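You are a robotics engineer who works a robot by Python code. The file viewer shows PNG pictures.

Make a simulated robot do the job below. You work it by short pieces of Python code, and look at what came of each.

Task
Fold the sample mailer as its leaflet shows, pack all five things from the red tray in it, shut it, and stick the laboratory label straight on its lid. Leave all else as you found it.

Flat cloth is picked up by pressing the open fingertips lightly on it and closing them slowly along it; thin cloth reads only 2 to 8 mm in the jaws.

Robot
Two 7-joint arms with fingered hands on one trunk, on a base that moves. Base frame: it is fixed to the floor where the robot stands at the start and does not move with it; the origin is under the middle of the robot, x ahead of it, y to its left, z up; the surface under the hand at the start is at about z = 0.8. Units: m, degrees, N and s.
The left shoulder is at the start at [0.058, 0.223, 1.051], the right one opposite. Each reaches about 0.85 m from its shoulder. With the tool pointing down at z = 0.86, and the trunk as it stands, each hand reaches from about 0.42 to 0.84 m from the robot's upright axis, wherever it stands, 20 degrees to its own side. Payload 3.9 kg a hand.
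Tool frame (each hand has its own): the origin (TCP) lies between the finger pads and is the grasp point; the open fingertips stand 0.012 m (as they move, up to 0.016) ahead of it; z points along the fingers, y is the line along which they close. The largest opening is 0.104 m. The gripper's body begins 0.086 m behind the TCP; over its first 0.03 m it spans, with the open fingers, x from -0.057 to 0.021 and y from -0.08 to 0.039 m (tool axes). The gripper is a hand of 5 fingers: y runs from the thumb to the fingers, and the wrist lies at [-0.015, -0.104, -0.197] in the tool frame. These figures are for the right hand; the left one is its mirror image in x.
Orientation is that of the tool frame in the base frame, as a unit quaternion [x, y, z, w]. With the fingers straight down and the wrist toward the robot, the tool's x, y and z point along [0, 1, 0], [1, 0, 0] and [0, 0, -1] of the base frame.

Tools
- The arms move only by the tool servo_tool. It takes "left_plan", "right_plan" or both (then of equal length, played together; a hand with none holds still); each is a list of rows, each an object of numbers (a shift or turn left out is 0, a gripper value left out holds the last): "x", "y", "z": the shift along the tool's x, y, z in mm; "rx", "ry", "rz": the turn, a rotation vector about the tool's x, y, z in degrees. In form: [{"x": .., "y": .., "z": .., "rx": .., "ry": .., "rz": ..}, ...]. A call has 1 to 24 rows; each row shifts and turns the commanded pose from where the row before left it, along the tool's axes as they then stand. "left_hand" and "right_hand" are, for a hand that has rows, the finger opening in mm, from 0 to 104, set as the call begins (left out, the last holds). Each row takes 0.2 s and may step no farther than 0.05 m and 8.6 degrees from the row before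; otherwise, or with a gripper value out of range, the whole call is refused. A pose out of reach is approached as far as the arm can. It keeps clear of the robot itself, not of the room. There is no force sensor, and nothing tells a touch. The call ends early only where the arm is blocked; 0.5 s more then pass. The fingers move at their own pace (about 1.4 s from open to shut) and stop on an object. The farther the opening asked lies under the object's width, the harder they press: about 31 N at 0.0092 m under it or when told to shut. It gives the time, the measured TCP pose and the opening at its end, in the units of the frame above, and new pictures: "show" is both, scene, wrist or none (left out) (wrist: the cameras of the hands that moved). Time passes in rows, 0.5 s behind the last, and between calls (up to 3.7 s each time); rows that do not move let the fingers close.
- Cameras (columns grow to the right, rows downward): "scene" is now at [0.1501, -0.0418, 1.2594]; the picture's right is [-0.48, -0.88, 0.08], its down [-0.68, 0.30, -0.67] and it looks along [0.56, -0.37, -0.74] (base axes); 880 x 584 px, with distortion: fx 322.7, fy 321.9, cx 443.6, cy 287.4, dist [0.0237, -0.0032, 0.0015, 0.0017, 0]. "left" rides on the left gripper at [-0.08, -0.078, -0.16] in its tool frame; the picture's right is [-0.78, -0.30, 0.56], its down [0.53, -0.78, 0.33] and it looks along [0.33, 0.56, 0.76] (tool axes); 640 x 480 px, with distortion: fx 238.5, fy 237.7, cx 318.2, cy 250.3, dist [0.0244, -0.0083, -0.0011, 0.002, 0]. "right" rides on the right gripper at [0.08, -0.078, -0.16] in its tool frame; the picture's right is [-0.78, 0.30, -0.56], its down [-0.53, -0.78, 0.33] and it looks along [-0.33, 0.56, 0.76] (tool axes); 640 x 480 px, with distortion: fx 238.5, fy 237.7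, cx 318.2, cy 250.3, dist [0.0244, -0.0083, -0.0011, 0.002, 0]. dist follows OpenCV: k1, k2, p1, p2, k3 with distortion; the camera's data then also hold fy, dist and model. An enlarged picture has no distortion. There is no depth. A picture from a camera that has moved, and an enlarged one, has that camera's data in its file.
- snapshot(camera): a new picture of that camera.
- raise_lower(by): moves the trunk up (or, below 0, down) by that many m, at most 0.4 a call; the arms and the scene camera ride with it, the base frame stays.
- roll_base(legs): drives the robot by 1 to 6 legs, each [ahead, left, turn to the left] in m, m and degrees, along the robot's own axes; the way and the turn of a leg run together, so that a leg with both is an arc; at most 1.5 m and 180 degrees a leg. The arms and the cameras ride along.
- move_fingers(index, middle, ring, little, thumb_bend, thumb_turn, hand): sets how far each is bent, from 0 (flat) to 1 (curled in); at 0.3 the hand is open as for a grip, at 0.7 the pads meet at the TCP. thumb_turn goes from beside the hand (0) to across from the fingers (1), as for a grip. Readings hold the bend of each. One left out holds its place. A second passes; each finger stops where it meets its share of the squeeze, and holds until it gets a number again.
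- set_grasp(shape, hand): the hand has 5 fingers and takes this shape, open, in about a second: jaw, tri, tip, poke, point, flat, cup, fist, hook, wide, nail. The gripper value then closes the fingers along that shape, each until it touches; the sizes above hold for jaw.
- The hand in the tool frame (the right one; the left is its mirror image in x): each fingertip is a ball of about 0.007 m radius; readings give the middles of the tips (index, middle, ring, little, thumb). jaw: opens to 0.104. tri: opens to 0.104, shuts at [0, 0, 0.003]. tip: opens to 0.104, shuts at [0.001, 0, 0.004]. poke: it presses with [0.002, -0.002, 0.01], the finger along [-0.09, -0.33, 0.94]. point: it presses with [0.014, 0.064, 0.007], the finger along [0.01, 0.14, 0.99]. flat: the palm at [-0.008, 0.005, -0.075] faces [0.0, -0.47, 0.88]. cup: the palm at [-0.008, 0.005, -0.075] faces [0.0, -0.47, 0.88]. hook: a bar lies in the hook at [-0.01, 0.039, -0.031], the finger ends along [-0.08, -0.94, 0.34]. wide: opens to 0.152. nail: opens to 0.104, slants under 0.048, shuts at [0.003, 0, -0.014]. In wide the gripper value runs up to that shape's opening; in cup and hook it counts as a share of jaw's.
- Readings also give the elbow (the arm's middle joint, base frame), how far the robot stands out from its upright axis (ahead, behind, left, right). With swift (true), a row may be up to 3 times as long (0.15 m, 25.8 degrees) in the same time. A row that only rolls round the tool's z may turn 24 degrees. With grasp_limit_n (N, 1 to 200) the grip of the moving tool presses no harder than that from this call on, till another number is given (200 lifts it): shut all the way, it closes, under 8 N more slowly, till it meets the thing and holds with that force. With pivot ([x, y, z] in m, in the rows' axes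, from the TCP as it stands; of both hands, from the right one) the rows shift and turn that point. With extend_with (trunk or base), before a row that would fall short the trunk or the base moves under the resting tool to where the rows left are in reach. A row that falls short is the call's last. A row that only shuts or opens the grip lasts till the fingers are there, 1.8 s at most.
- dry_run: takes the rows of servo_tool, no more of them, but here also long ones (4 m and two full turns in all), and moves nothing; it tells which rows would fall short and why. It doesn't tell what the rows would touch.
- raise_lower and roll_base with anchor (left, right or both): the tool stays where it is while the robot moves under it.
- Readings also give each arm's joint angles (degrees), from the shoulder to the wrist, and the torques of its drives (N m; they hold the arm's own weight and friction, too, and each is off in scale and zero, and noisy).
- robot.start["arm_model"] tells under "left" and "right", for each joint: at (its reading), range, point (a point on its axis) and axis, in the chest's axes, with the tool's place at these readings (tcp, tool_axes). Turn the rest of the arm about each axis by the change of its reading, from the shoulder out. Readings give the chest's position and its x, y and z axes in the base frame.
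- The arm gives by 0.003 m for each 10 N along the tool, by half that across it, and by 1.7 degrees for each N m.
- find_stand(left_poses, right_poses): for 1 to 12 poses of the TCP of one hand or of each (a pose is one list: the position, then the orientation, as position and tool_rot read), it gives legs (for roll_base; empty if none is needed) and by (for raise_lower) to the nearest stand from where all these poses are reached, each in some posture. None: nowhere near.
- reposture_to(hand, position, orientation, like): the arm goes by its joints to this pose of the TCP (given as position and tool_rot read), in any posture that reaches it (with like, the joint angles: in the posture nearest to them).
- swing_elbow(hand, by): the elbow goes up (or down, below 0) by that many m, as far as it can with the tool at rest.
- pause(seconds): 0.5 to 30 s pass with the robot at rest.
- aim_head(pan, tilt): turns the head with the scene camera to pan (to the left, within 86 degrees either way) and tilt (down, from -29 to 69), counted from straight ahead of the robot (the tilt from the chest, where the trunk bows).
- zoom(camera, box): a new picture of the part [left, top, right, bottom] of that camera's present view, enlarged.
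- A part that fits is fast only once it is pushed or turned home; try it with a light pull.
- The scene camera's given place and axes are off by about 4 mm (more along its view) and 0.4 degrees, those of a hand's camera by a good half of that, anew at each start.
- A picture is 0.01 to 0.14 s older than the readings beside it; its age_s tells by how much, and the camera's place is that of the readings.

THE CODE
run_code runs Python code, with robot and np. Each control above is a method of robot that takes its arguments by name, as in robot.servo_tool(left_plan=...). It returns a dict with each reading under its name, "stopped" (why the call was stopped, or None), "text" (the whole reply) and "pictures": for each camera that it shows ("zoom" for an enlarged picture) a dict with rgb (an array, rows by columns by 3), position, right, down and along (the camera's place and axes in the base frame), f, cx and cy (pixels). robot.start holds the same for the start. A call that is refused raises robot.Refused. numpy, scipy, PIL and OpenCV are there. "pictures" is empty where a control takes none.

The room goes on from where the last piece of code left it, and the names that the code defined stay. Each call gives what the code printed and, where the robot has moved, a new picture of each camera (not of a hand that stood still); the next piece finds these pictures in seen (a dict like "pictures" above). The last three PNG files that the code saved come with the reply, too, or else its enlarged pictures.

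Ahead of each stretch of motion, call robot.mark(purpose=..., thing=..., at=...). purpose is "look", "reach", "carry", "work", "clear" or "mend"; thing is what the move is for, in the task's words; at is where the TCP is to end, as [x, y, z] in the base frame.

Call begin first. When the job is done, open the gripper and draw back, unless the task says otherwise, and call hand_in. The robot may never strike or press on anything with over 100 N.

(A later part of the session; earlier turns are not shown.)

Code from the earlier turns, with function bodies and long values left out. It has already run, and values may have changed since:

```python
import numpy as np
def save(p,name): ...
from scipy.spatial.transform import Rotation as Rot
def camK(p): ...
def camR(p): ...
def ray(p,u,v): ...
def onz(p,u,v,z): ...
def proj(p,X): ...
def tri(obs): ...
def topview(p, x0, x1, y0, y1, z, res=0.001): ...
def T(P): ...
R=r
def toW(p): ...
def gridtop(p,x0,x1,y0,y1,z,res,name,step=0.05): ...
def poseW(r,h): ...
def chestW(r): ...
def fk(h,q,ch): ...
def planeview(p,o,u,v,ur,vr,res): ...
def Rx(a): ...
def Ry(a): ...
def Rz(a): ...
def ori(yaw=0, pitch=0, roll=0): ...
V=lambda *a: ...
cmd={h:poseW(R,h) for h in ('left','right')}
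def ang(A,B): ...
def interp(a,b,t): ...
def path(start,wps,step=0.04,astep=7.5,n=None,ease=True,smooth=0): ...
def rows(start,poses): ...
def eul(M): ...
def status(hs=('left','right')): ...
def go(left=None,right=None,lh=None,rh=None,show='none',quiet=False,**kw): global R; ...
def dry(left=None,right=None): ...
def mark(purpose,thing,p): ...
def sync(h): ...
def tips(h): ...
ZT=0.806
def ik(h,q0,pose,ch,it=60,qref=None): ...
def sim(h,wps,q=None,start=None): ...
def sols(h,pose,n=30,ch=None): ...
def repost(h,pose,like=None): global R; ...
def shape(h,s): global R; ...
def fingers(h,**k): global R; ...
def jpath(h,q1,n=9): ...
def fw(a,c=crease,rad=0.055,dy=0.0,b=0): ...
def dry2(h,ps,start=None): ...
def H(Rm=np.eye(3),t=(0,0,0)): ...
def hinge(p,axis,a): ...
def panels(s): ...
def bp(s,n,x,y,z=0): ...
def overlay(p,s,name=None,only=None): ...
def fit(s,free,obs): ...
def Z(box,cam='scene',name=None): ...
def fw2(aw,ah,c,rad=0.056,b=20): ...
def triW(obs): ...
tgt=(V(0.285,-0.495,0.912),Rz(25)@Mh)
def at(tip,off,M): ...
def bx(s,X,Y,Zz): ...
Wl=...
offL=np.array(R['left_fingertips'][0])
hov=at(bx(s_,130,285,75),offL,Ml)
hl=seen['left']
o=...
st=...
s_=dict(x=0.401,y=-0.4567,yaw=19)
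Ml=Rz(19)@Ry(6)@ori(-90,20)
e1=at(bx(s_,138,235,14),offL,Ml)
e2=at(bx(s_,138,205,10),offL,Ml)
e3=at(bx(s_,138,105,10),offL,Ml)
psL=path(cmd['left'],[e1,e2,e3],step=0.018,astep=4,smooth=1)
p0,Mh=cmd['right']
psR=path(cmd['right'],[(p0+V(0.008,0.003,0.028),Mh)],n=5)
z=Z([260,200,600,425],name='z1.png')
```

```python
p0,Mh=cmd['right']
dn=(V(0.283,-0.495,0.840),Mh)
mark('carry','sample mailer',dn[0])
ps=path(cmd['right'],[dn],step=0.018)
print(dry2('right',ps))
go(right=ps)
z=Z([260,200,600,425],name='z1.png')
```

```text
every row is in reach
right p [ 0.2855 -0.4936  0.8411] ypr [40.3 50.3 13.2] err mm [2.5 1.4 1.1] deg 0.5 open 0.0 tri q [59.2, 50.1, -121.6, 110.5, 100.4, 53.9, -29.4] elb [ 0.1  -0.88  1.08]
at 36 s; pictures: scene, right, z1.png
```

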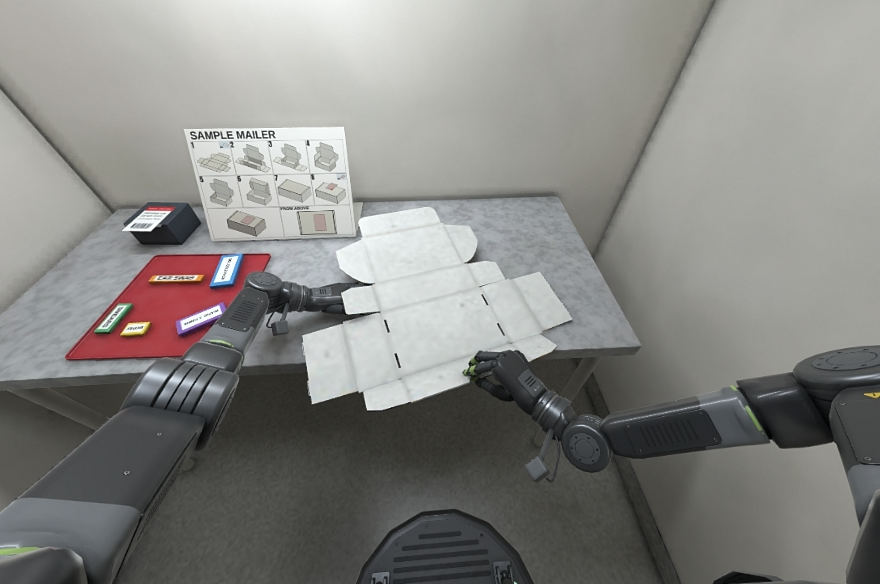

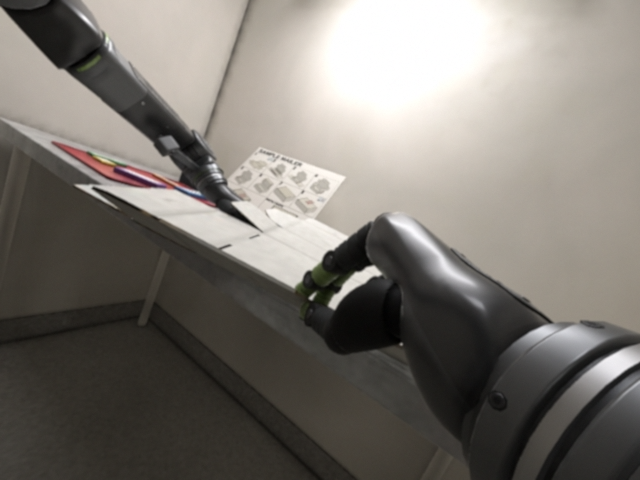

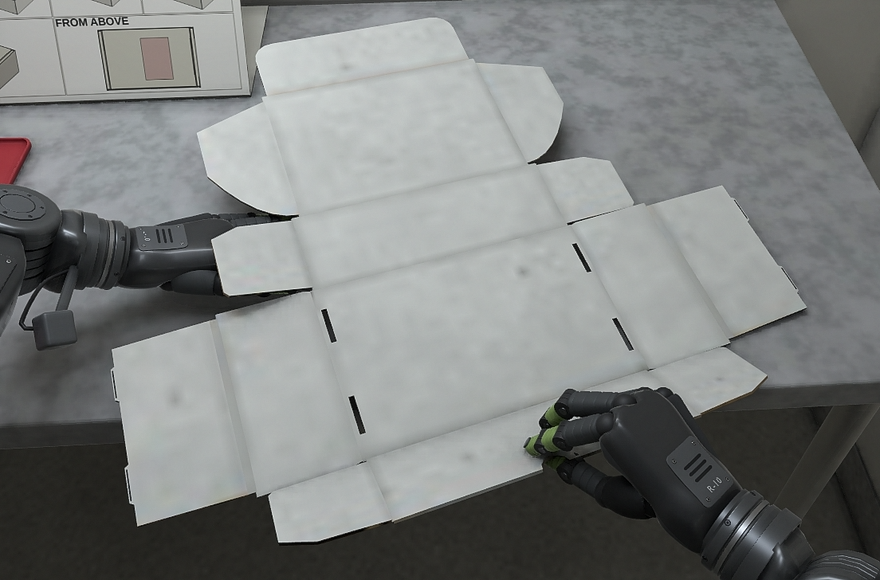

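```python
p0,Mh=cmd['right']
bk=(p0-0.06*Mh[:,2]+V(0,0,0.005),Mh)
mark('clear','front wall of the sample mailer',bk[0])
ps=[cmd['right']]*2+path(cmd['right'],[bk],step=0.02)
print(dry2('right',ps))
go(right=ps,rh=36)
z=Z([260,200,600,425],name='z1.png')
hovR=(V(0.37,-0.53,0.93),ori(60,12))
for q,e in sols('right',hovR,20): print(np.round(q).astype(int),np.round(e,2))
```

```text
every row is in reach
right p [ 0.2527 -0.5305  0.8835] ypr [40.3 49.7 13.2] err mm [-1.   0.8  0.8] deg 0.2 open 0.0363 tri q [62.5, 62.3, -123.2, 121.7, 96.9, 50.1, -30.0] elb [ 0.05 -0.92  1.12]
[  41   43  -43  106 -107   59  162] [ 0.09 -0.85  1.03]
[  26   12   -6  106 -128   91  144] [ 0.07 -0.7   0.93]
[ 26  13  -6 106  52 -91 -35] [ 0.07 -0.71  0.93]
[ 54  50 -61 106  79 -47 -15] [ 0.1  -0.88  1.08]
[ 114   40 -143  106   -6    4  101] [ 0.16 -0.84  1.29]
[ 115   39 -146  106 -152   -4 -111] [ 0.16 -0.83  1.3 ]
at 39 s; pictures: scene, right, z1.png
```

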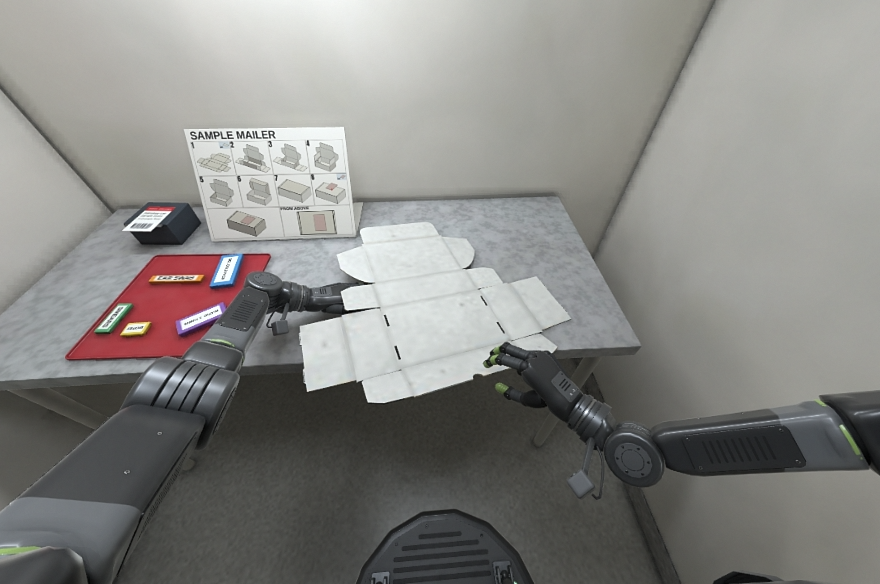

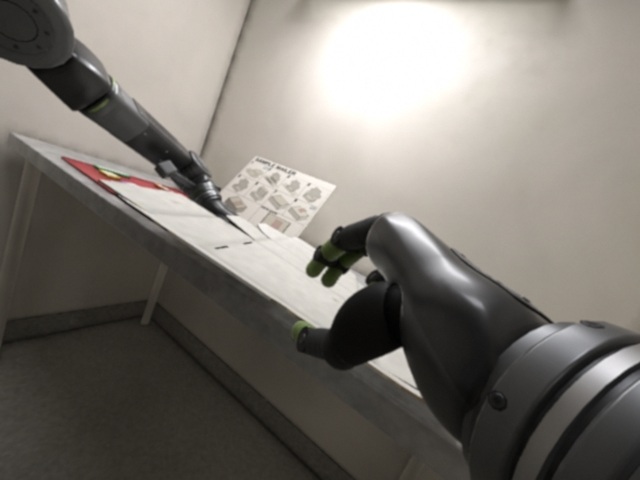

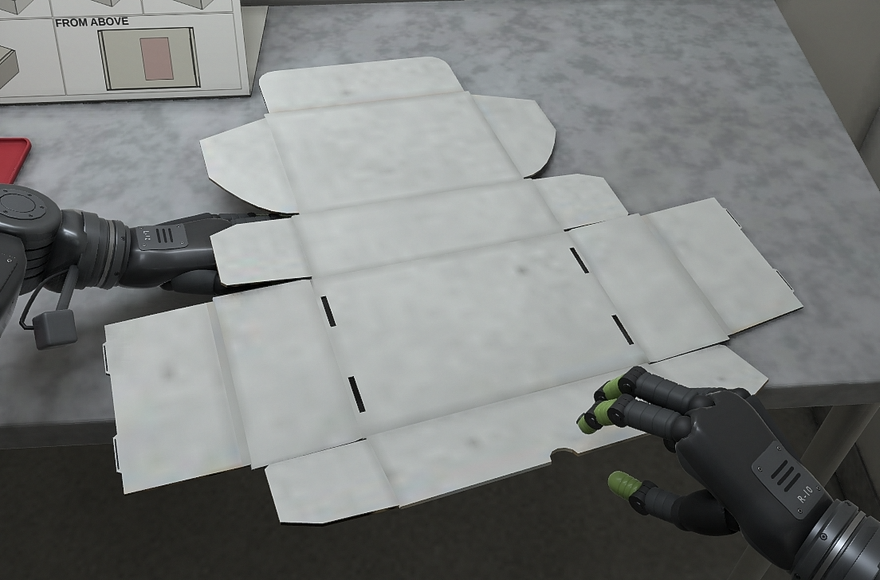

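```python
hr=seen['right']
o=[(z,'base',43.3,121.8,328.5,311),(z,'base',-43.3,121.8,357,394),(z,'base',43.3,-121.8,580,260),(z,'base',-43.3,-121.8,623,329),
(hr,'base',-43.3,121.8,222,246),(hr,'base',43.3,121.8,248,243),
(z,'Il',-75.7,294.7,124,492),(z,'Il',75.7,294.7,104,326),(z,'Ir',-75.7,-294.7,803,307),(z,'Ir',75.7,-294.7,715,198),
(z,'eKl',145,201.5,210,238),(z,'fl',292.7,188.7,200,140),(z,'fr',292.7,-188.7,534,100),(z,'L',322.5,117.5,264,115),(z,'L',322.5,-117.5,470,92),(z,'eFl',-145,201.5,280,522),(z,'eFr',-145,-201.5,769,380),(z,'F',-162.5,125,400,506),(z,'K',162.5,125,293,215)]
st=fit(dict(st,z=0.82,pit=0,rol=5,eKl=10),['x','y','z','yaw','pit','rol','F','K','L','Ol','Or','eKl'],o)
qm,ep,ea,pt=ik('right',[54,50,-61,106,79,-47,-15],hovR,chestW(R));jpath('right',qm)
```

```text
{'x': 0.4119, 'y': -0.4539, 'z': 0.8337, 'yaw': 17.7, 'pit': -0.1, 'F': 22.9, 'K': 2.6, 'L': -4.2, 'Ol': 0.2, 'Or': 5.3, 'rol': 8.4, 'eKl': 4.6} res [-0.5  1.1 -0.9  0.8 -0.8  0.4 -0.3  0.6  2.3 -0.9  1.7 -1.9  0.1  0.6
  1.2 -0.9  0.7 -0.2 -1.   0.2  0.7  0.   0.   0.7  0.5 -0.9  1.1  0.4
 -0.9 -0.5  0.3  0.  -0.3  0.1 -0.3 -0.1 -0.7 -0. ]
[ 0.254 -0.53   0.885] [40.4 49.7 13.2] thumb [ 0.222 -0.541  0.834] fing [ 0.295 -0.507  0.923]
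[ 0.264 -0.502  0.888] [47.6 47.8 11.5] thumb [ 0.234 -0.519  0.838] fing [ 0.302 -0.472  0.925]
[ 0.275 -0.482  0.891] [53.5 44.7  9.4] thumb [ 0.247 -0.506  0.843] fing [ 0.309 -0.446  0.926]
[ 0.288 -0.471  0.894] [58.  40.7  7.1] thumb [ 0.262 -0.501  0.848] fing [ 0.319 -0.429  0.926]
[ 0.303 -0.468  0.898] [61.1 35.8  4.9] thumb [ 0.279 -0.503  0.855] fing [ 0.331 -0.421  0.925]
[ 0.32  -0.472  0.903] [62.8 30.2  3.1] thumb [ 0.296 -0.513  0.864] fing [ 0.347 -0.422  0.924]
[ 0.338 -0.485  0.91 ] [63.1 24.3  1.6] thumb [ 0.314 -0.529  0.876] fing [ 0.365 -0.432  0.925]
[ 0.355 -0.504  0.919] [62.2 18.2  0.5] thumb [ 0.33  -0.552  0.891] fing [ 0.383 -0.451  0.928]
[ 0.37 -0.53  0.93] [60. 12. -0.] thumb [ 0.342 -0.579  0.908] fing [ 0.4   -0.477  0.933]
at 39 s; pictures: none, as the robot has not moved
```

```python
s_=dict(x=0.412,y=-0.454,yaw=17.7)
hovR=(bx(s_,-20,-45,120),ori(62,12))
mark('reach','floor panel of the sample mailer',bx(s_,-20,-45,5))
p0,Mh=cmd['right']
go(right=path(cmd['right'],[(p0+V(0.0,0,0.065),Mh)],step=0.035),rh=4)
qm,ep,ea,pt=ik('right',[54,50,-61,106,79,-47,-15],hovR,chestW(R));jpath('right',qm,5)
repost('right',hovR,qm)
print(R['right_fingertips'])
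```

```text
right p [ 0.2553 -0.5305  0.9462] ypr [40.2 49.7 13.1] err mm [ 1.6  0.8 -1.5] deg 0.2 open 0.0201 tri q [70.7, 68.9, -122.5, 131.7, 105.0, 43.8, -35.5] elb [ 0.04 -0.94  1.16]
[ 0.256 -0.532  0.95 ] [40.3 49.8 13.1] thumb [ 0.224 -0.543  0.899] fing [ 0.297 -0.509  0.988]
[ 0.281 -0.484  0.937] [55.3 44.5  5.9] thumb [ 0.257 -0.511  0.888] fing [ 0.313 -0.445  0.972]
[ 0.32  -0.465  0.926] [63.6 35.1  0.2] thumb [ 0.301 -0.504  0.884] fing [ 0.345 -0.416  0.953]
[ 0.367 -0.472  0.924] [65.6 23.8 -2.1] thumb [ 0.347 -0.519  0.89 ] fing [ 0.391 -0.418  0.939]
[ 0.407 -0.503  0.926] [62. 12. -0.] thumb [ 0.38  -0.553  0.904] fing [ 0.435 -0.449  0.929]
None
right p [ 0.4066 -0.5032  0.9254] ypr [62.2 11.8  0.3] err mm [-0.1 -0.2 -0.6] deg 0.4 open 0.0057 tri q [56.6, 41.8, -61.4, 96.2, 80.6, -49.5, -20.0] elb [ 0.13 -0.84  1.08]
[[0.008, 0.0088, 0.0039], [-0.0092, 0.0088, 0.0035], [-0.0243, -0.0069, -0.0556], [-0.0372, -0.008, -0.0621], [0.0006, -0.01, 0.0035]]
at 43 s; pictures: scene, right
```

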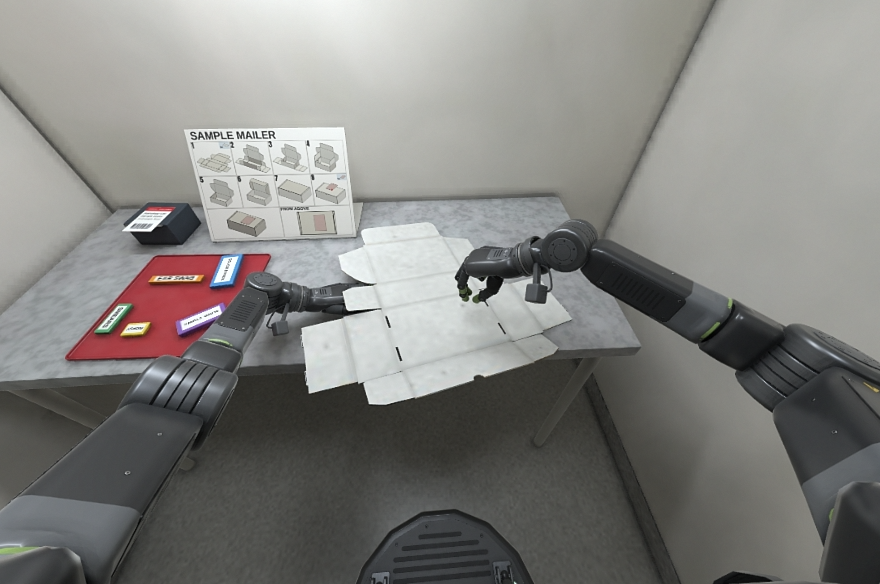

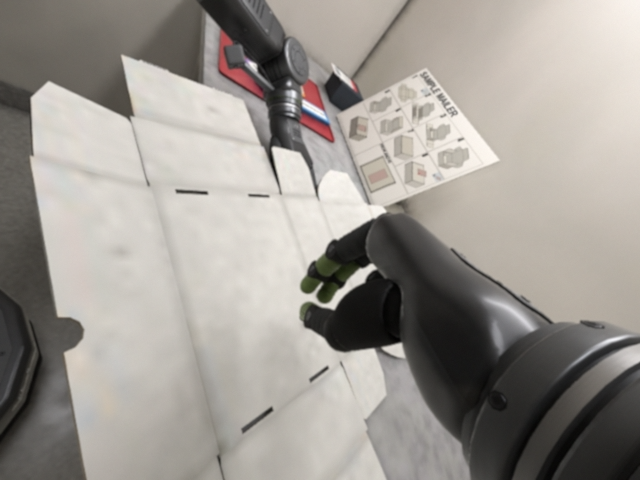

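```python
z=Z([260,200,600,425],name='z1.png');hr=seen['right']
sl=robot.snapshot(camera='left')['pictures']['left'];save(sl,'z2.png')
overlay(z,st,'z3.png')
def inbox(s,P): return np.round((np.atleast_2d(P)-V(s['x'],s['y'],ZT))@Rz(s['yaw'])*1000,1)
print(inbox(st,tips('left')))
```

```text
[[125.2 107.5  15.6]
 [145.5  94.4  15.6]
 [167.7 103.7  15.9]
 [188.3 130.6  13.7]
 [ 94.7 148.9  31.2]]
at 43 s; pictures: z1.png, z2.png, z3.png
```

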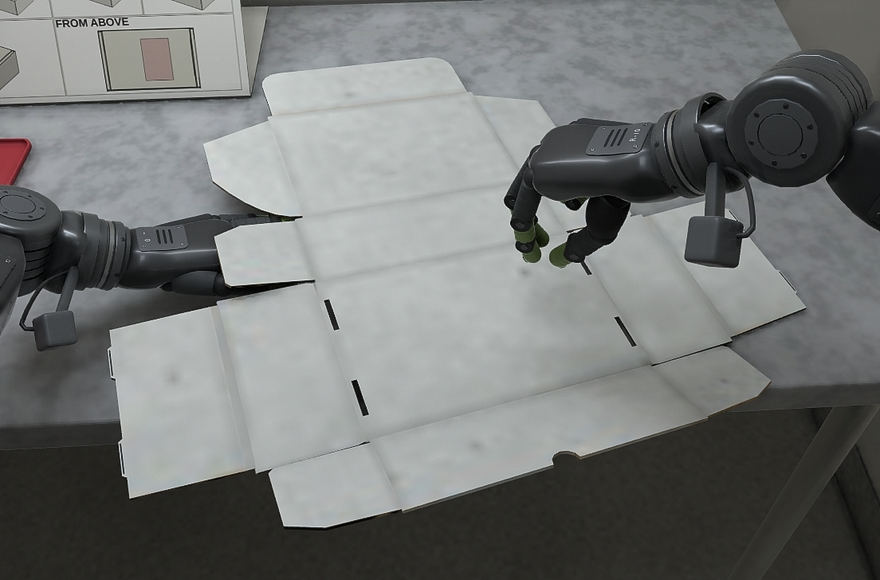

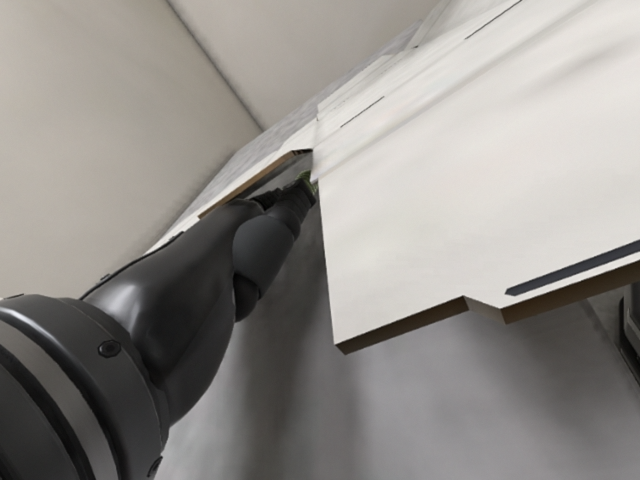

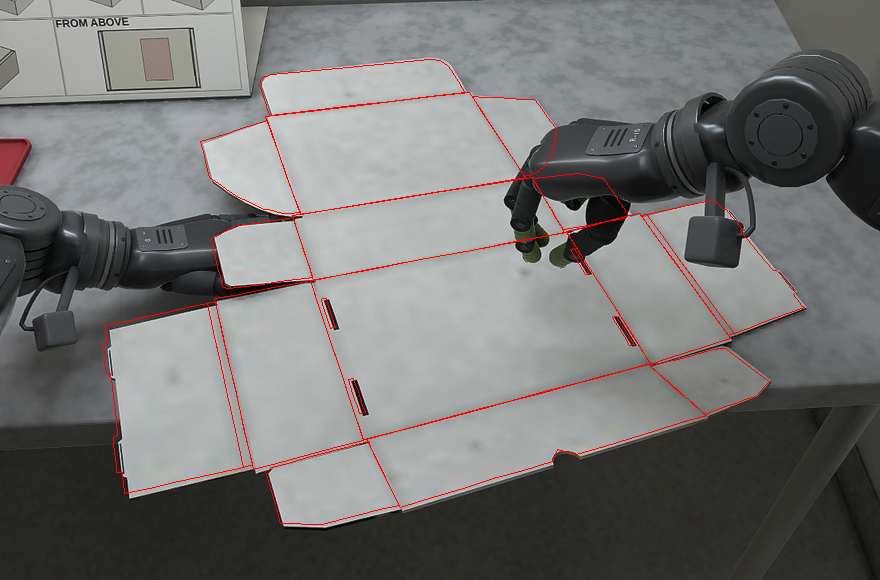

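```python
tq0=np.array(R['right_joint torques'])
prs=(bx(s_,-20,-45,9),ori(62,12))
mark('work','floor panel of the sample mailer',prs[0])
go(right=path(cmd['right'],[(bx(s_,-20,-45,45),prs[1])],step=0.03,ease=False)+path((bx(s_,-20,-45,45),prs[1]),[prs],step=0.009,ease=False))
print(R['right_joint torques'],tq0,R['right_fingertips'],np.round(tips('right'),4))
z=Z([260,200,600,425],name='z1.png')
```

```text
right p [ 0.4061 -0.5033  0.8261] ypr [62.  12.  -0.1] err mm [-0.5 -0.4 11.1] deg 0.1 open 0.0043 tri q [47.6, 37.8, -62.9, 86.2, 80.7, -40.7, -31.7] elb [ 0.11 -0.82  1.03]
[7.84, 1.17, -0.14, 0.38, -0.8, -0.1, -0.06] [15.56  1.7   5.47  3.26  0.04  0.88  0.18] [[0.008, 0.0088, 0.0039], [-0.0092, 0.0088, 0.0035], [-0.0243, -0.0069, -0.0556], [-0.0372, -0.008, -0.0621], [0.0007, -0.0084, 0.0031]] [[ 0.4035 -0.4913  0.8241]
 [ 0.4186 -0.4994  0.8245]
 [ 0.4188 -0.5309  0.8791]
 [ 0.4291 -0.5391  0.8852]
 [ 0.4019 -0.5097  0.8213]]
at 45 s; pictures: scene, right, z1.png
```

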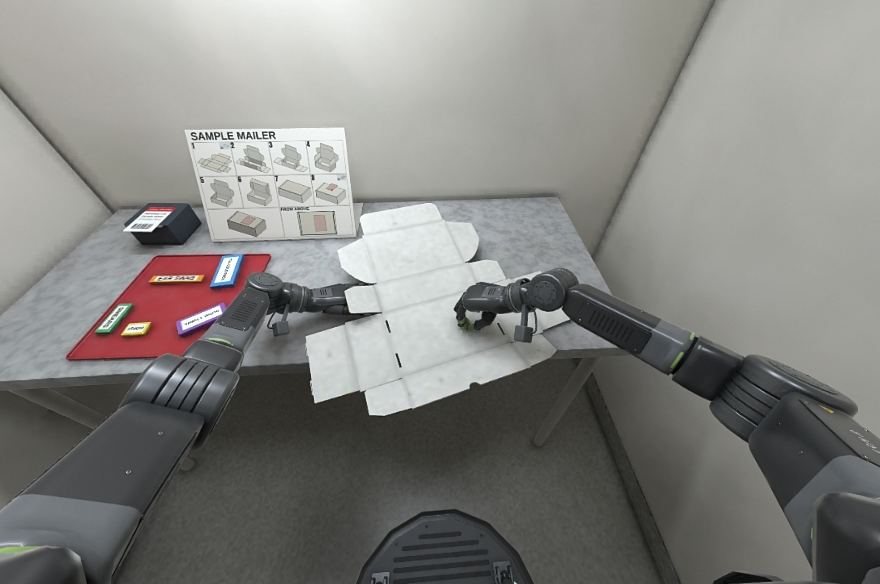

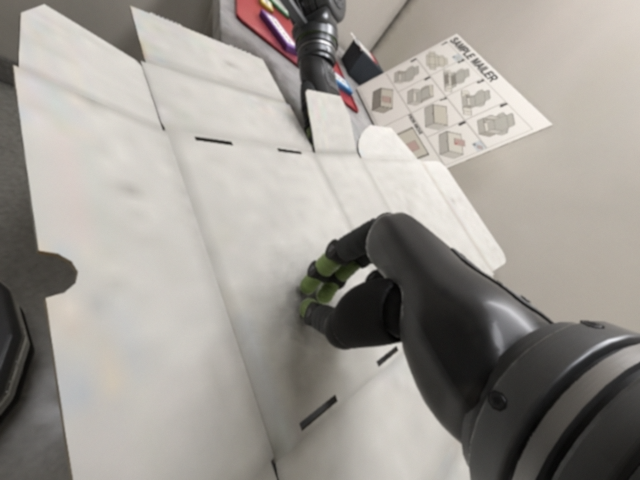

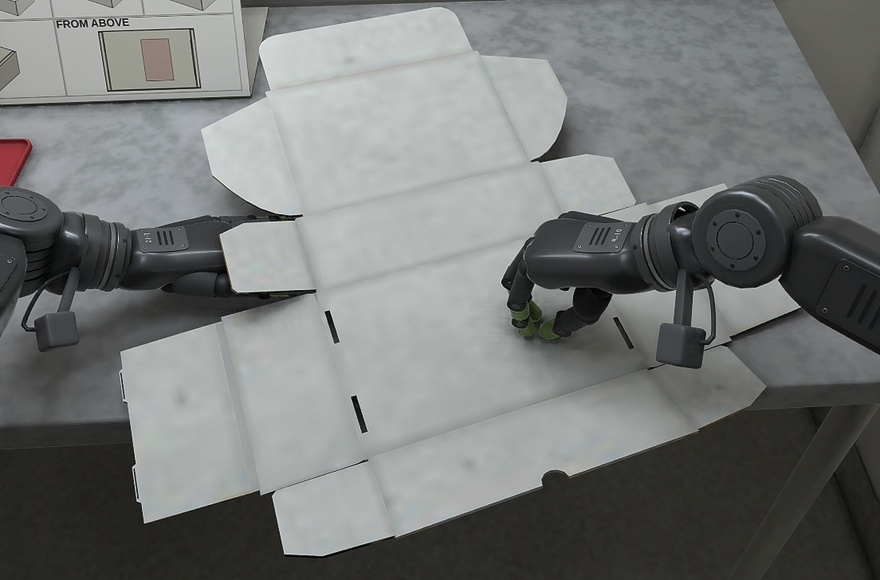

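```python
hr=seen['right']
sl=robot.snapshot(camera='left')['pictures']['left'];save(sl,'z2.png')
o=[(z,'base',43.3,121.8,332,326.5),(z,'base',-43.3,121.8,358.5,414),(z,'base',-43.3,-121.8,623.5,333),
(hr,'base',-43.3,121.8,213.5,141),(hr,'base',43.3,121.8,289,151.5),(hr,'base',-43.3,-121.8,319,412.5),(hr,'base',43.3,-121.8,387.5,356),
(z,'Il',-75.7,294.7,145,522),(z,'Il',75.7,294.7,120,353),(hr,'Il',-75.7,294.7,131,7),(z,'Ir',75.7,-294.7,725,184),
(z,'eKl',145,201.5,220,233),(hr,'eKl',88,200,307,91),(z,'fl',292.7,188.7,202,130),(z,'fr',292.7,-188.7,547,59),(z,'L',322.5,117.5,266,94),(z,'L',322.5,-117.5,478,51),(z,'eFl',-145,201.5,284,554),(z,'eFr',-145,-201.5,766,385),(z,'F',-162.5,125,395,537),(z,'K',162.5,125,296,218),(z,'K',162.5,-125,542,162),(hr,'F',-152,0,77,272),(z,'F',-152,0,551,471)]
st=fit(dict(st),['x','y','z','yaw','pit','rol','F','K','L','Ol','Or','eKl'],o)
print(inbox(st,tips('left')))
```

```text
{'x': 0.4129, 'y': -0.4548, 'z': 0.8161, 'yaw': 16.7, 'pit': -6.3, 'F': 24.2, 'K': 11.1, 'L': -6.4, 'Ol': -0.8, 'Or': 5.9, 'rol': 1.9, 'eKl': 26.8} res [ 0.4  2.5  0.6  2.2 -0.3  2.7  2.6 -0.3  2.3 -0.   4.   0.1  2.9  0.1
  0.3  2.7  2.3  0.7 -0.  -2.1 -0.1 -0.   1.5  2.4  0.6 -1.3 -0.1 -1.2
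  0.6  0.6  1.  -0.7  0.8  1.4  0.8  0.4  0.   4.9  0.6 -0.3  0.3  0.3
 -2.4 -0.9  2.8 -2.2 -1.7  0.5]
[[121.4 109.8  11.5]
 [145.9  97.9  11.8]
 [166.5 108.2  12.6]
 [185.6 134.8  10.3]
 [ 91.7 151.5  25.9]]
at 45 s; pictures: z2.png
```

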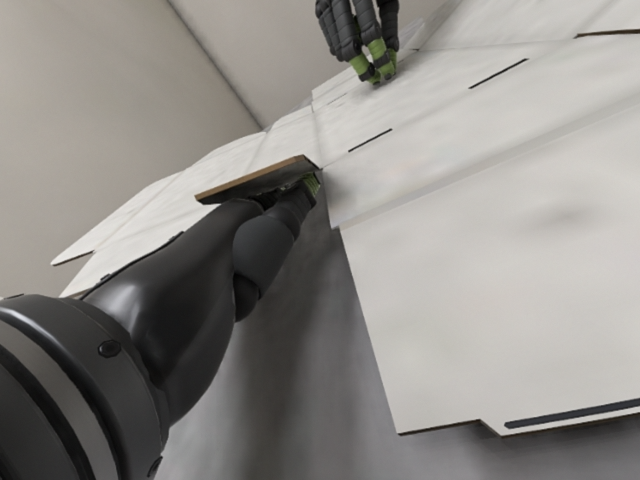

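```python
def force(h,dt,r=None):
    r=r or R
    P,M,pt,ax=fk(h,r[h+'_joint angles'],chestW(r))
    J=np.cross(ax,P-pt)
    w=1/np.array([1,1,.7,.6,.15,.15,.1])
    F=np.linalg.lstsq(J*w[:,None],-np.array(dt)*w,rcond=None)[0]
    return np.round(F,1),np.round(J@F+dt,2)
print(force('right',np.array(R['right_joint torques'])-tq0))
print(R['left_joint torques']);status()
print(R['left_bend'],R['left_fingertips'])
zl=Z([160,100,400,280],'left','z1.png')
zr=Z([240,60,420,195],'right','z2.png')
zz=Z([310,270,410,336],'scene','z3.png')
```

```text
(array([-3.5, -4.7, 17.2]), array([-0.62,  0.51,  0.02,  0.29,  0.02,  0.03, -0.07]))
[20.13, 0.13, 3.46, 8.05, 2.29, -0.9, 0.15]
left p [ 0.477  -0.2368  0.7664] ypr [-70.7  19.7  -5.9] err mm [ 0.7 -1.8  0.5] deg 0.4 open 0.0003 flat q [52.6, 16.9, -30.2, 23.0, 95.7, -71.5, -93.5] elb [ 0.17 -0.11  1.03]
right p [ 0.4061 -0.5033  0.8261] ypr [62.  12.  -0.1] err mm [-0.5 -0.4 11.1] deg 0.1 open 0.0043 tri q [47.6, 37.8, -62.9, 86.2, 80.7, -40.7, -31.7] elb [ 0.11 -0.82  1.03]
[0.01, 0.0, 0.0, 0.02, 0.7, 0.0] [[-0.0114, 0.0926, -0.0202], [0.0124, 0.1057, -0.0184], [0.0332, 0.0979, -0.0244], [0.0536, 0.0736, -0.0328], [-0.0405, 0.056, -0.0455]]
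at 45 s; pictures: z1.png, z2.png, z3.png
```

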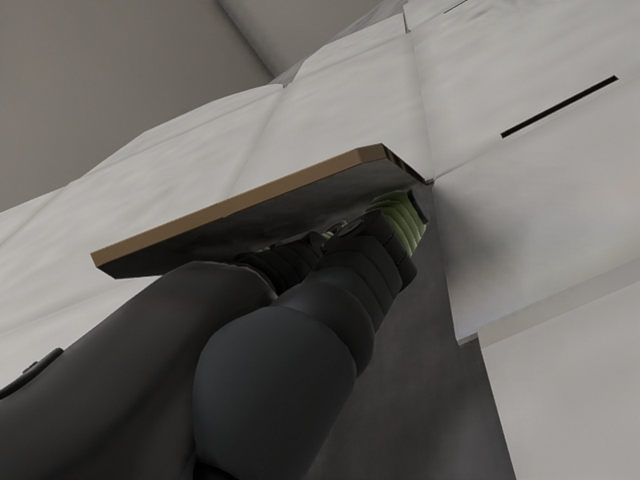

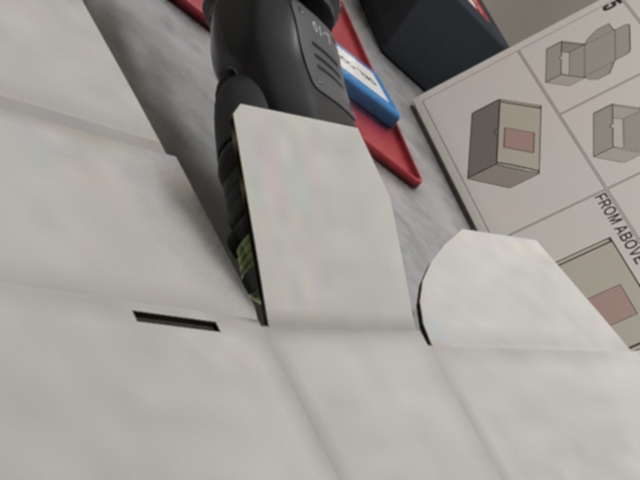

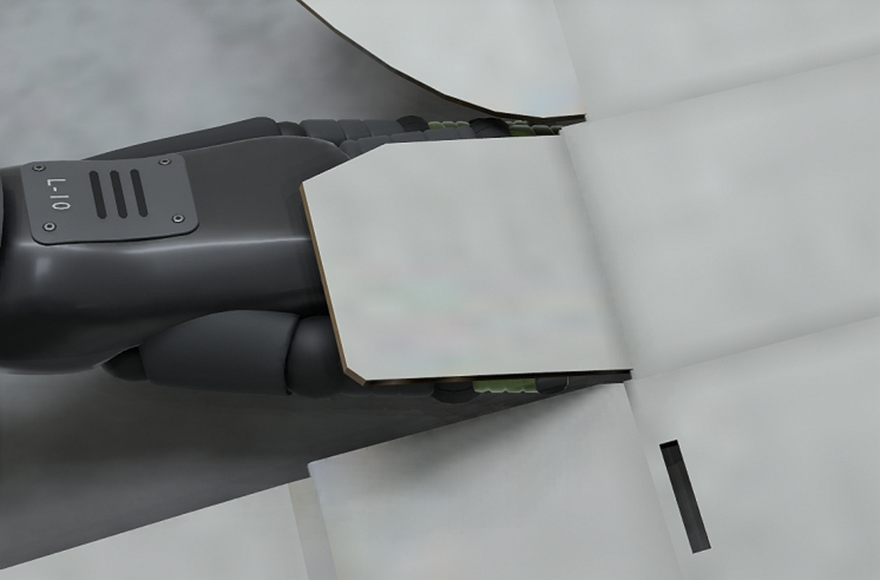

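```python
s_=dict(x=0.413,y=-0.455,yaw=16.7)
offL=np.array(R['left_fingertips'][0])
def Lp(X,Y,Zz,rho,p,yw=-88,s=None,off=None):
    s=s or s_
    return at(bx(s,X,Y,Zz),offL if off is None else off,Rz(s['yaw'])@Ry(-rho)@ori(yw,p))
W_=[Lp(128,108,20,12,17),Lp(128,104,36,24,12),Lp(116,102,50,25,8)]
for w in W_: print(inbox(s_,w[0]+np.array(R['left_fingertips'])@w[1].T).tolist(),'cam',inbox(s_,w[0]+w[1]@V(-0.08,-0.078,-0.16)))
psL=path(cmd['left'],W_,step=0.008,astep=4,smooth=1)
print(len(psL),dry2('left',psL));sim('left',W_)
```

```text
[[128.0, 108.0, 20.0], [151.3, 95.8, 27.1], [170.6, 105.7, 34.7], [189.4, 132.1, 39.7], [95.3, 149.4, 26.8]] cam [[ 36.5 309.5  86.2]]
[[128.0, 104.0, 36.0], [149.8, 91.7, 46.7], [166.7, 101.2, 59.0], [183.3, 127.5, 69.8], [93.2, 144.0, 39.2]] cam [[ 17.9 297.4  97.9]]
[[116.0, 102.0, 50.0], [138.0, 89.6, 60.3], [154.5, 98.9, 73.3], [170.1, 124.8, 86.1], [79.9, 140.7, 55.2]] cam [[ -0.6 287.9 122.2]]
13 every row is in reach
[ 0.498 -0.23   0.782] [-71.3  17.4  12. ] q [ 44  23 -31  46  91 -60 -93] err 0 0 elb [ 0.13 -0.08  1.  ] wr [ 0.43 -0.09  0.94]
[ 0.503 -0.229  0.81 ] [-71.1  12.9  24. ] q [ 39  28 -34  64  82 -50 -85] err 0 0 elb [ 0.11 -0.05  0.99] wr [ 0.4  -0.11  0.97]
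[ 0.49  -0.232  0.83 ] [-71.1   8.9  25. ] q [ 39  31 -37  75  73 -50 -71] err 0 0 elb [ 0.1  -0.03  1.  ] wr [ 0.39 -0.13  1.  ]
at 45 s; pictures: scene
```

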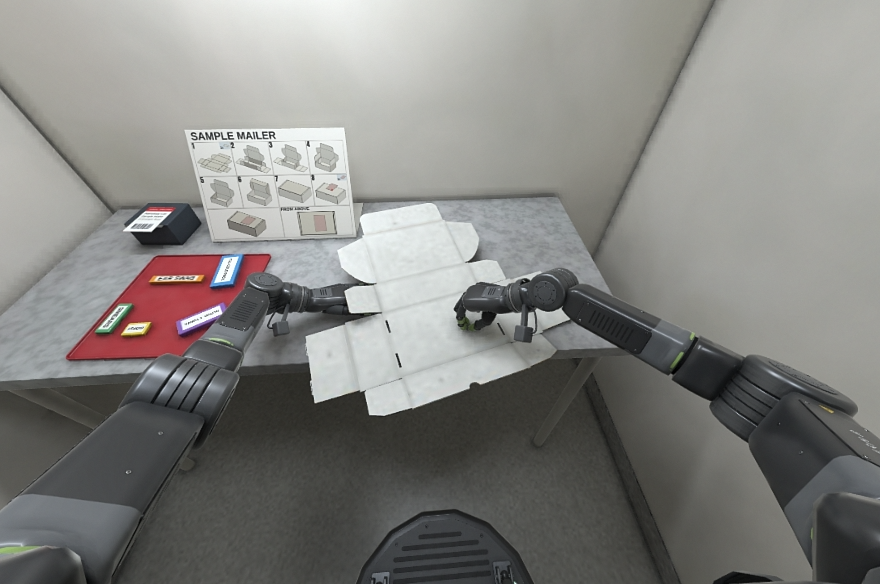

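```python
W_=[Lp(128,108,21,28,19),Lp(125,104,38,44,18),Lp(115,102,53,50,16)]
for w in W_: print(inbox(s_,w[0]+np.array(R['left_fingertips'])@w[1].T).tolist(),'cam',inbox(s_,w[0]+w[1]@V(-0.08,-0.078,-0.16)))
psL=path(cmd['left'],W_,step=0.012,astep=5,smooth=1)
print(len(psL),dry2('left',psL))
p0,Mh=cmd['right']
psR=[cmd['right']]*2+path(cmd['right'],[(p0+V(0,0,-0.006),Mh)],n=5)
mark('work','back wall of the sample mailer',W_[-1][0])
go(left=psL,right=psR)
print(force('right',np.array(R['right_joint torques'])-tq0))
z=Z([260,130,620,425],name='z1.png')
```

```text
[[128.0, 108.0, 21.0], [148.2, 95.9, 34.6], [164.8, 105.9, 47.0], [182.0, 132.3, 56.2], [95.4, 149.8, 17.2]] cam [[ 25.1 312.3  53.1]]
[[125.0, 104.0, 38.0], [140.8, 91.8, 56.5], [153.2, 101.8, 73.1], [166.9, 128.2, 87.0], [94.2, 145.6, 25.9]] cam [[ 14.8 306.9  43.1]]
[[115.0, 102.0, 53.0], [129.1, 89.7, 72.8], [139.5, 99.6, 90.8], [151.0, 126.0, 106.6], [84.5, 143.1, 38.7]] cam [[ -0.5 302.   51.2]]
13 every row is in reach
left p [ 0.5078 -0.2293  0.8388] ypr [-70.3  18.4  50.5] err mm [-0.2  3.3  2.2] deg 0.6 open 0.0003 flat q [27.0, 28.2, -25.7, 77.7, 81.6, -34.9, -107.3] elb [ 0.06 -0.04  0.96]
right p [ 0.4071 -0.5049  0.8186] ypr [62.  11.9 -0.1] err mm [ 0.5 -2.   9.6] deg 0.2 open 0.0052 tri q [47.0, 37.5, -62.8, 85.3, 81.2, -40.3, -33.1] elb [ 0.12 -0.82  1.03]
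(array([-6.9, -7.4, 18.7]), array([-0.97,  0.68,  0.13,  0.23,  0.1 ,  0.04, -0.18]))
at 48 s; pictures: scene, right, left, z1.png
```

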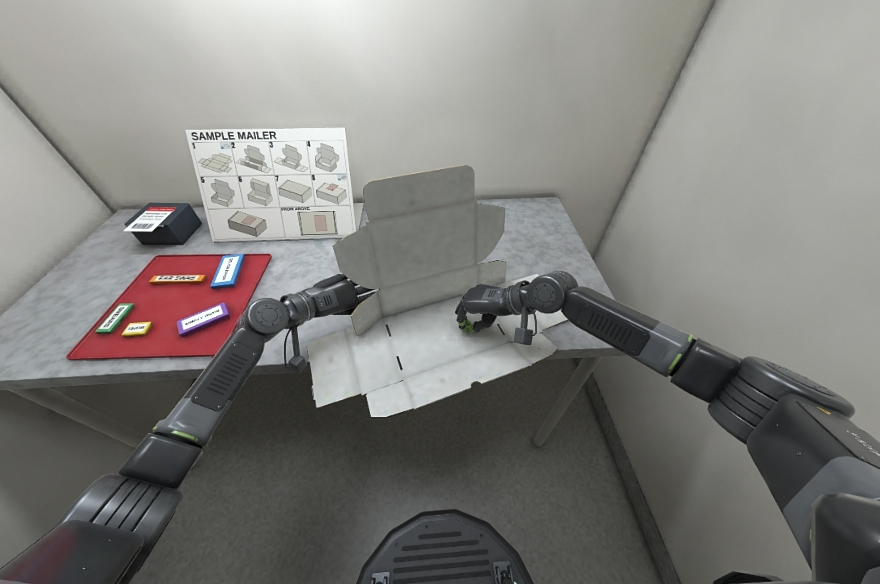

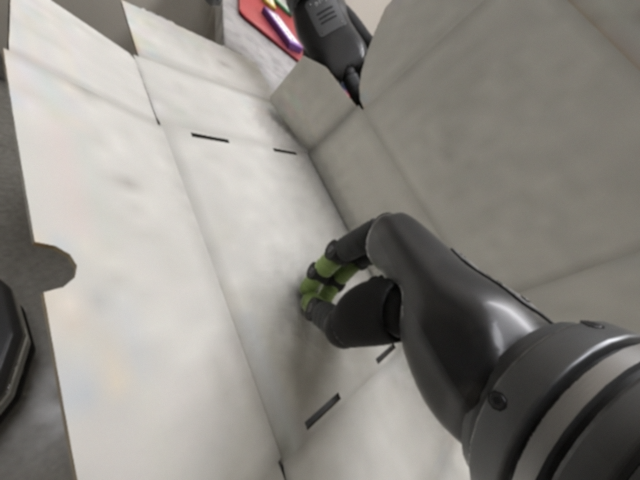

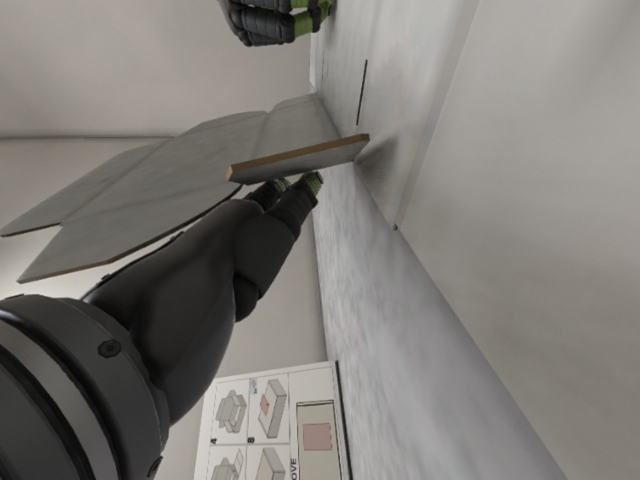

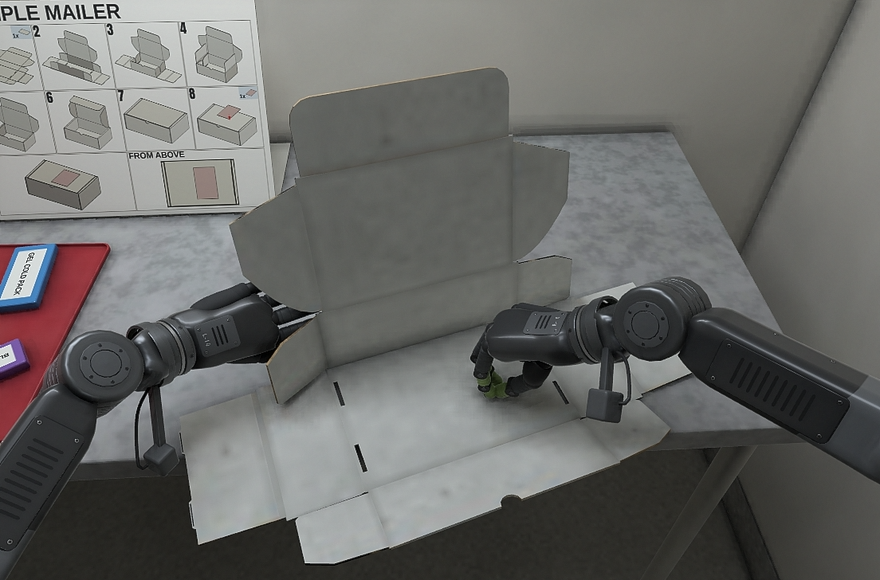

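```python
hr=seen['right'];hl=seen['left']
o=[(z,'base',43.3,121.8,338.5,393.5),(z,'base',-43.3,121.8,361.5,458),(z,'base',-43.3,-121.8,561,392),
(hr,'base',-43.3,121.8,210,137),(hr,'base',43.3,121.8,285,151.5),(hr,'base',-43.3,-121.8,323,411),
(z,'Il',-75.7,294.7,197,544),(z,'Il',75.7,294.7,181,416),
(z,'eKl',88,200,280,403),(hr,'eKl',145,201.5,304,56),(z,'fl',292.7,188.7,230,226),(z,'fr',292.7,-188.7,569,152),(z,'L',322.5,117.5,296,179),(z,'L',322.5,-117.5,513,136),(z,'eFl',-145,201.5,304,562),(z,'eFr',-145,-201.5,670,430),(z,'F',-162.5,125,388,548),(z,'K',162.5,125,317,313),(z,'K',162.5,-125,517,262),(hr,'F',-152,0,76,268),(z,'F',-152,0,507,496),(hl,'eKl',88,200,369,137),(hl,'eKl',145,201.5,229,172)]
st=fit(dict(st,z=ZT,pit=0,rol=0,K=65,eKl=45),['x','y','yaw','F','K','L','eKl','fl'],o)
HULL=np.array([[-0.05,0.035,-0.085],[0.02,0.04,-0.08],[-0.01,0.042,-0.035],[-0.045,0.035,-0.045],[-0.058,-0.02,-0.125],[0.024,-0.02,-0.125],[-0.015,-0.035,-0.175],[-0.06,-0.07,-0.155],[0.0,-0.045,-0.065],[-0.015,-0.10,-0.125],[0.08,-0.078,-0.16],[-0.075,-0.104,-0.197]])
def hull(h,pose):
    P=HULL*(V(1,1,1) if h=='right' else V(-1,1,1));return pose[0]+P@pose[1].T
def angK(s,P):
    b=inbox(s,P);return np.round(np.degrees(np.arctan2(b[:,2],b[:,0]-82.5)))
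print(inbox(st,hull('right',poseW(R,'right'))),angK(st,hull('right',poseW(R,'right'))))
```

```text
{'x': 0.4126, 'y': -0.454, 'z': 0.806, 'yaw': 17.0, 'pit': 0, 'F': 17.2, 'K': 73.4, 'L': 3.9, 'Ol': -0.8, 'Or': 5.9, 'rol': 0, 'eKl': 39.0, 'fl': -7.0} res [ 2.1  4.7 -1.1  1.9 -0.2  2.5  5.7  4.   1.9  5.9  5.7  0.7  2.9 -0.3
  4.8  5.7  6.1  4.5  3.4 10.  -1.7 -0.2 -5.3  2.7 -3.4  7.9 -6.6  5.5
  0.1  3.1  1.   3.2 -0.4  2.7 -0.7  5.1 -1.9  3.4  0.9 -6.4 -2.5  2.9
 -9.1 -0.9 20.1 -0.9]
[[  26.9  -70.5  103.1]
 [ -18.4  -16.8   99.1]
 [  10.8  -30.1   55.5]
 [  29.3  -61.2   64. ]
 [ -11.4 -120.   130.9]
 [ -69.4  -62.   130.7]
 [ -59.6 -107.2  176.6]
 [ -49.  -160.3  150. ]
 [ -60.8  -87.6   66.9]
 [ -97.1 -144.9  114.3]
 [-154.3  -67.6  152.8]
 [ -68.1 -200.5  184.1]] [118. 136. 142. 130. 126. 139. 129. 131. 155. 148. 147. 129.]
at 48 s; pictures: none, as the robot has not moved
```

```python
def pivot(pose,c,Rm): return (c+Rm@(pose[0]-c),Rm@pose[1])
s_=dict(x=0.4126,y=-0.454,yaw=17)
fingers('left',thumb_turn=0.85)
W_=[Lp(96,102,58,36,9),Lp(74,102,59,20,3),Lp(59,102,55,12,-2)]
for w in W_: print(inbox(s_,w[0]+np.array(R['left_fingertips'])@w[1].T).tolist(),'cam',inbox(s_,w[0]+w[1]@V(-0.08,-0.078,-0.16)))
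psL=path(cmd['left'],W_,step=0.010,astep=5,smooth=1)
print(len(psL),dry2('left',psL))
Yb=Rz(17)@V(0,1,0)
tR=pivot(cmd['right'],cmd['right'][0]+V(0,0,-0.005),Rot.from_rotvec(-np.radians(12)*Yb).as_matrix())
print(angK(st,hull('right',tR)))
psR=path(cmd['right'],[tR],n=5)
print(dry2('right',psR))
mark('work','back wall of the sample mailer',W_[-1][0])
go(left=psL,right=psR)
print(force('right',np.array(R['right_joint torques'])-tq0))
z=Z([260,130,620,425],name='z1.png')
```

```text
left [0.0, 0.0, 0.0, 0.02, 0.7, 0.02] [[-12.0, 98.0, -27.0], [11.0, 106.0, -20.0], [33.0, 97.0, -24.0], [55.0, 74.0, -34.0], [-38.0, 52.0, -41.0]]
[[91.6, 97.5, 63.7], [113.4, 89.2, 73.1], [129.6, 99.6, 87.6], [143.0, 124.3, 105.2], [64.8, 144.0, 53.1]] cam [[-30.3 289.9 103.9]]
[[71.5, 96.7, 65.2], [95.4, 89.1, 67.4], [114.7, 99.1, 77.8], [131.5, 123.1, 93.3], [41.2, 142.3, 67.1]] cam [[-40.9 277.2 156.2]]
[[57.5, 96.2, 61.0], [81.6, 89.1, 59.2], [102.0, 98.8, 67.5], [120.5, 121.9, 82.5], [27.0, 140.5, 71.0]] cam [[-44.  265.1 182. ]]
10 every row is in reach
[127. 144. 148. 136. 135. 148. 139. 141. 163. 157. 157. 139.]
every row is in reach
left p [ 0.4229 -0.245   0.8499] ypr [-70.1  -1.4  12.1] err mm [0.1 1.4 3.8] deg 0.8 open 0.034 fingers q [36.9, 30.3, -32.8, 88.2, 59.5, -70.8, -47.2] elb [ 0.09 -0.03  0.99]
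right p [ 0.4055 -0.5021  0.8201] ypr [61.2 20.8 -8.8] err mm [-0.2  1.2 11.2] deg 0.4 open 0.0042 tri q [40.4, 40.3, -60.8, 90.8, 77.7, -27.7, -38.7] elb [ 0.09 -0.84  1.01]
(array([-6.2, -0.8, 19.4]), array([-2.04,  1.08, -0.15,  0.92, -0.03,  0.11, -0.14]))
at 52 s; pictures: scene, right, left, z1.png
```

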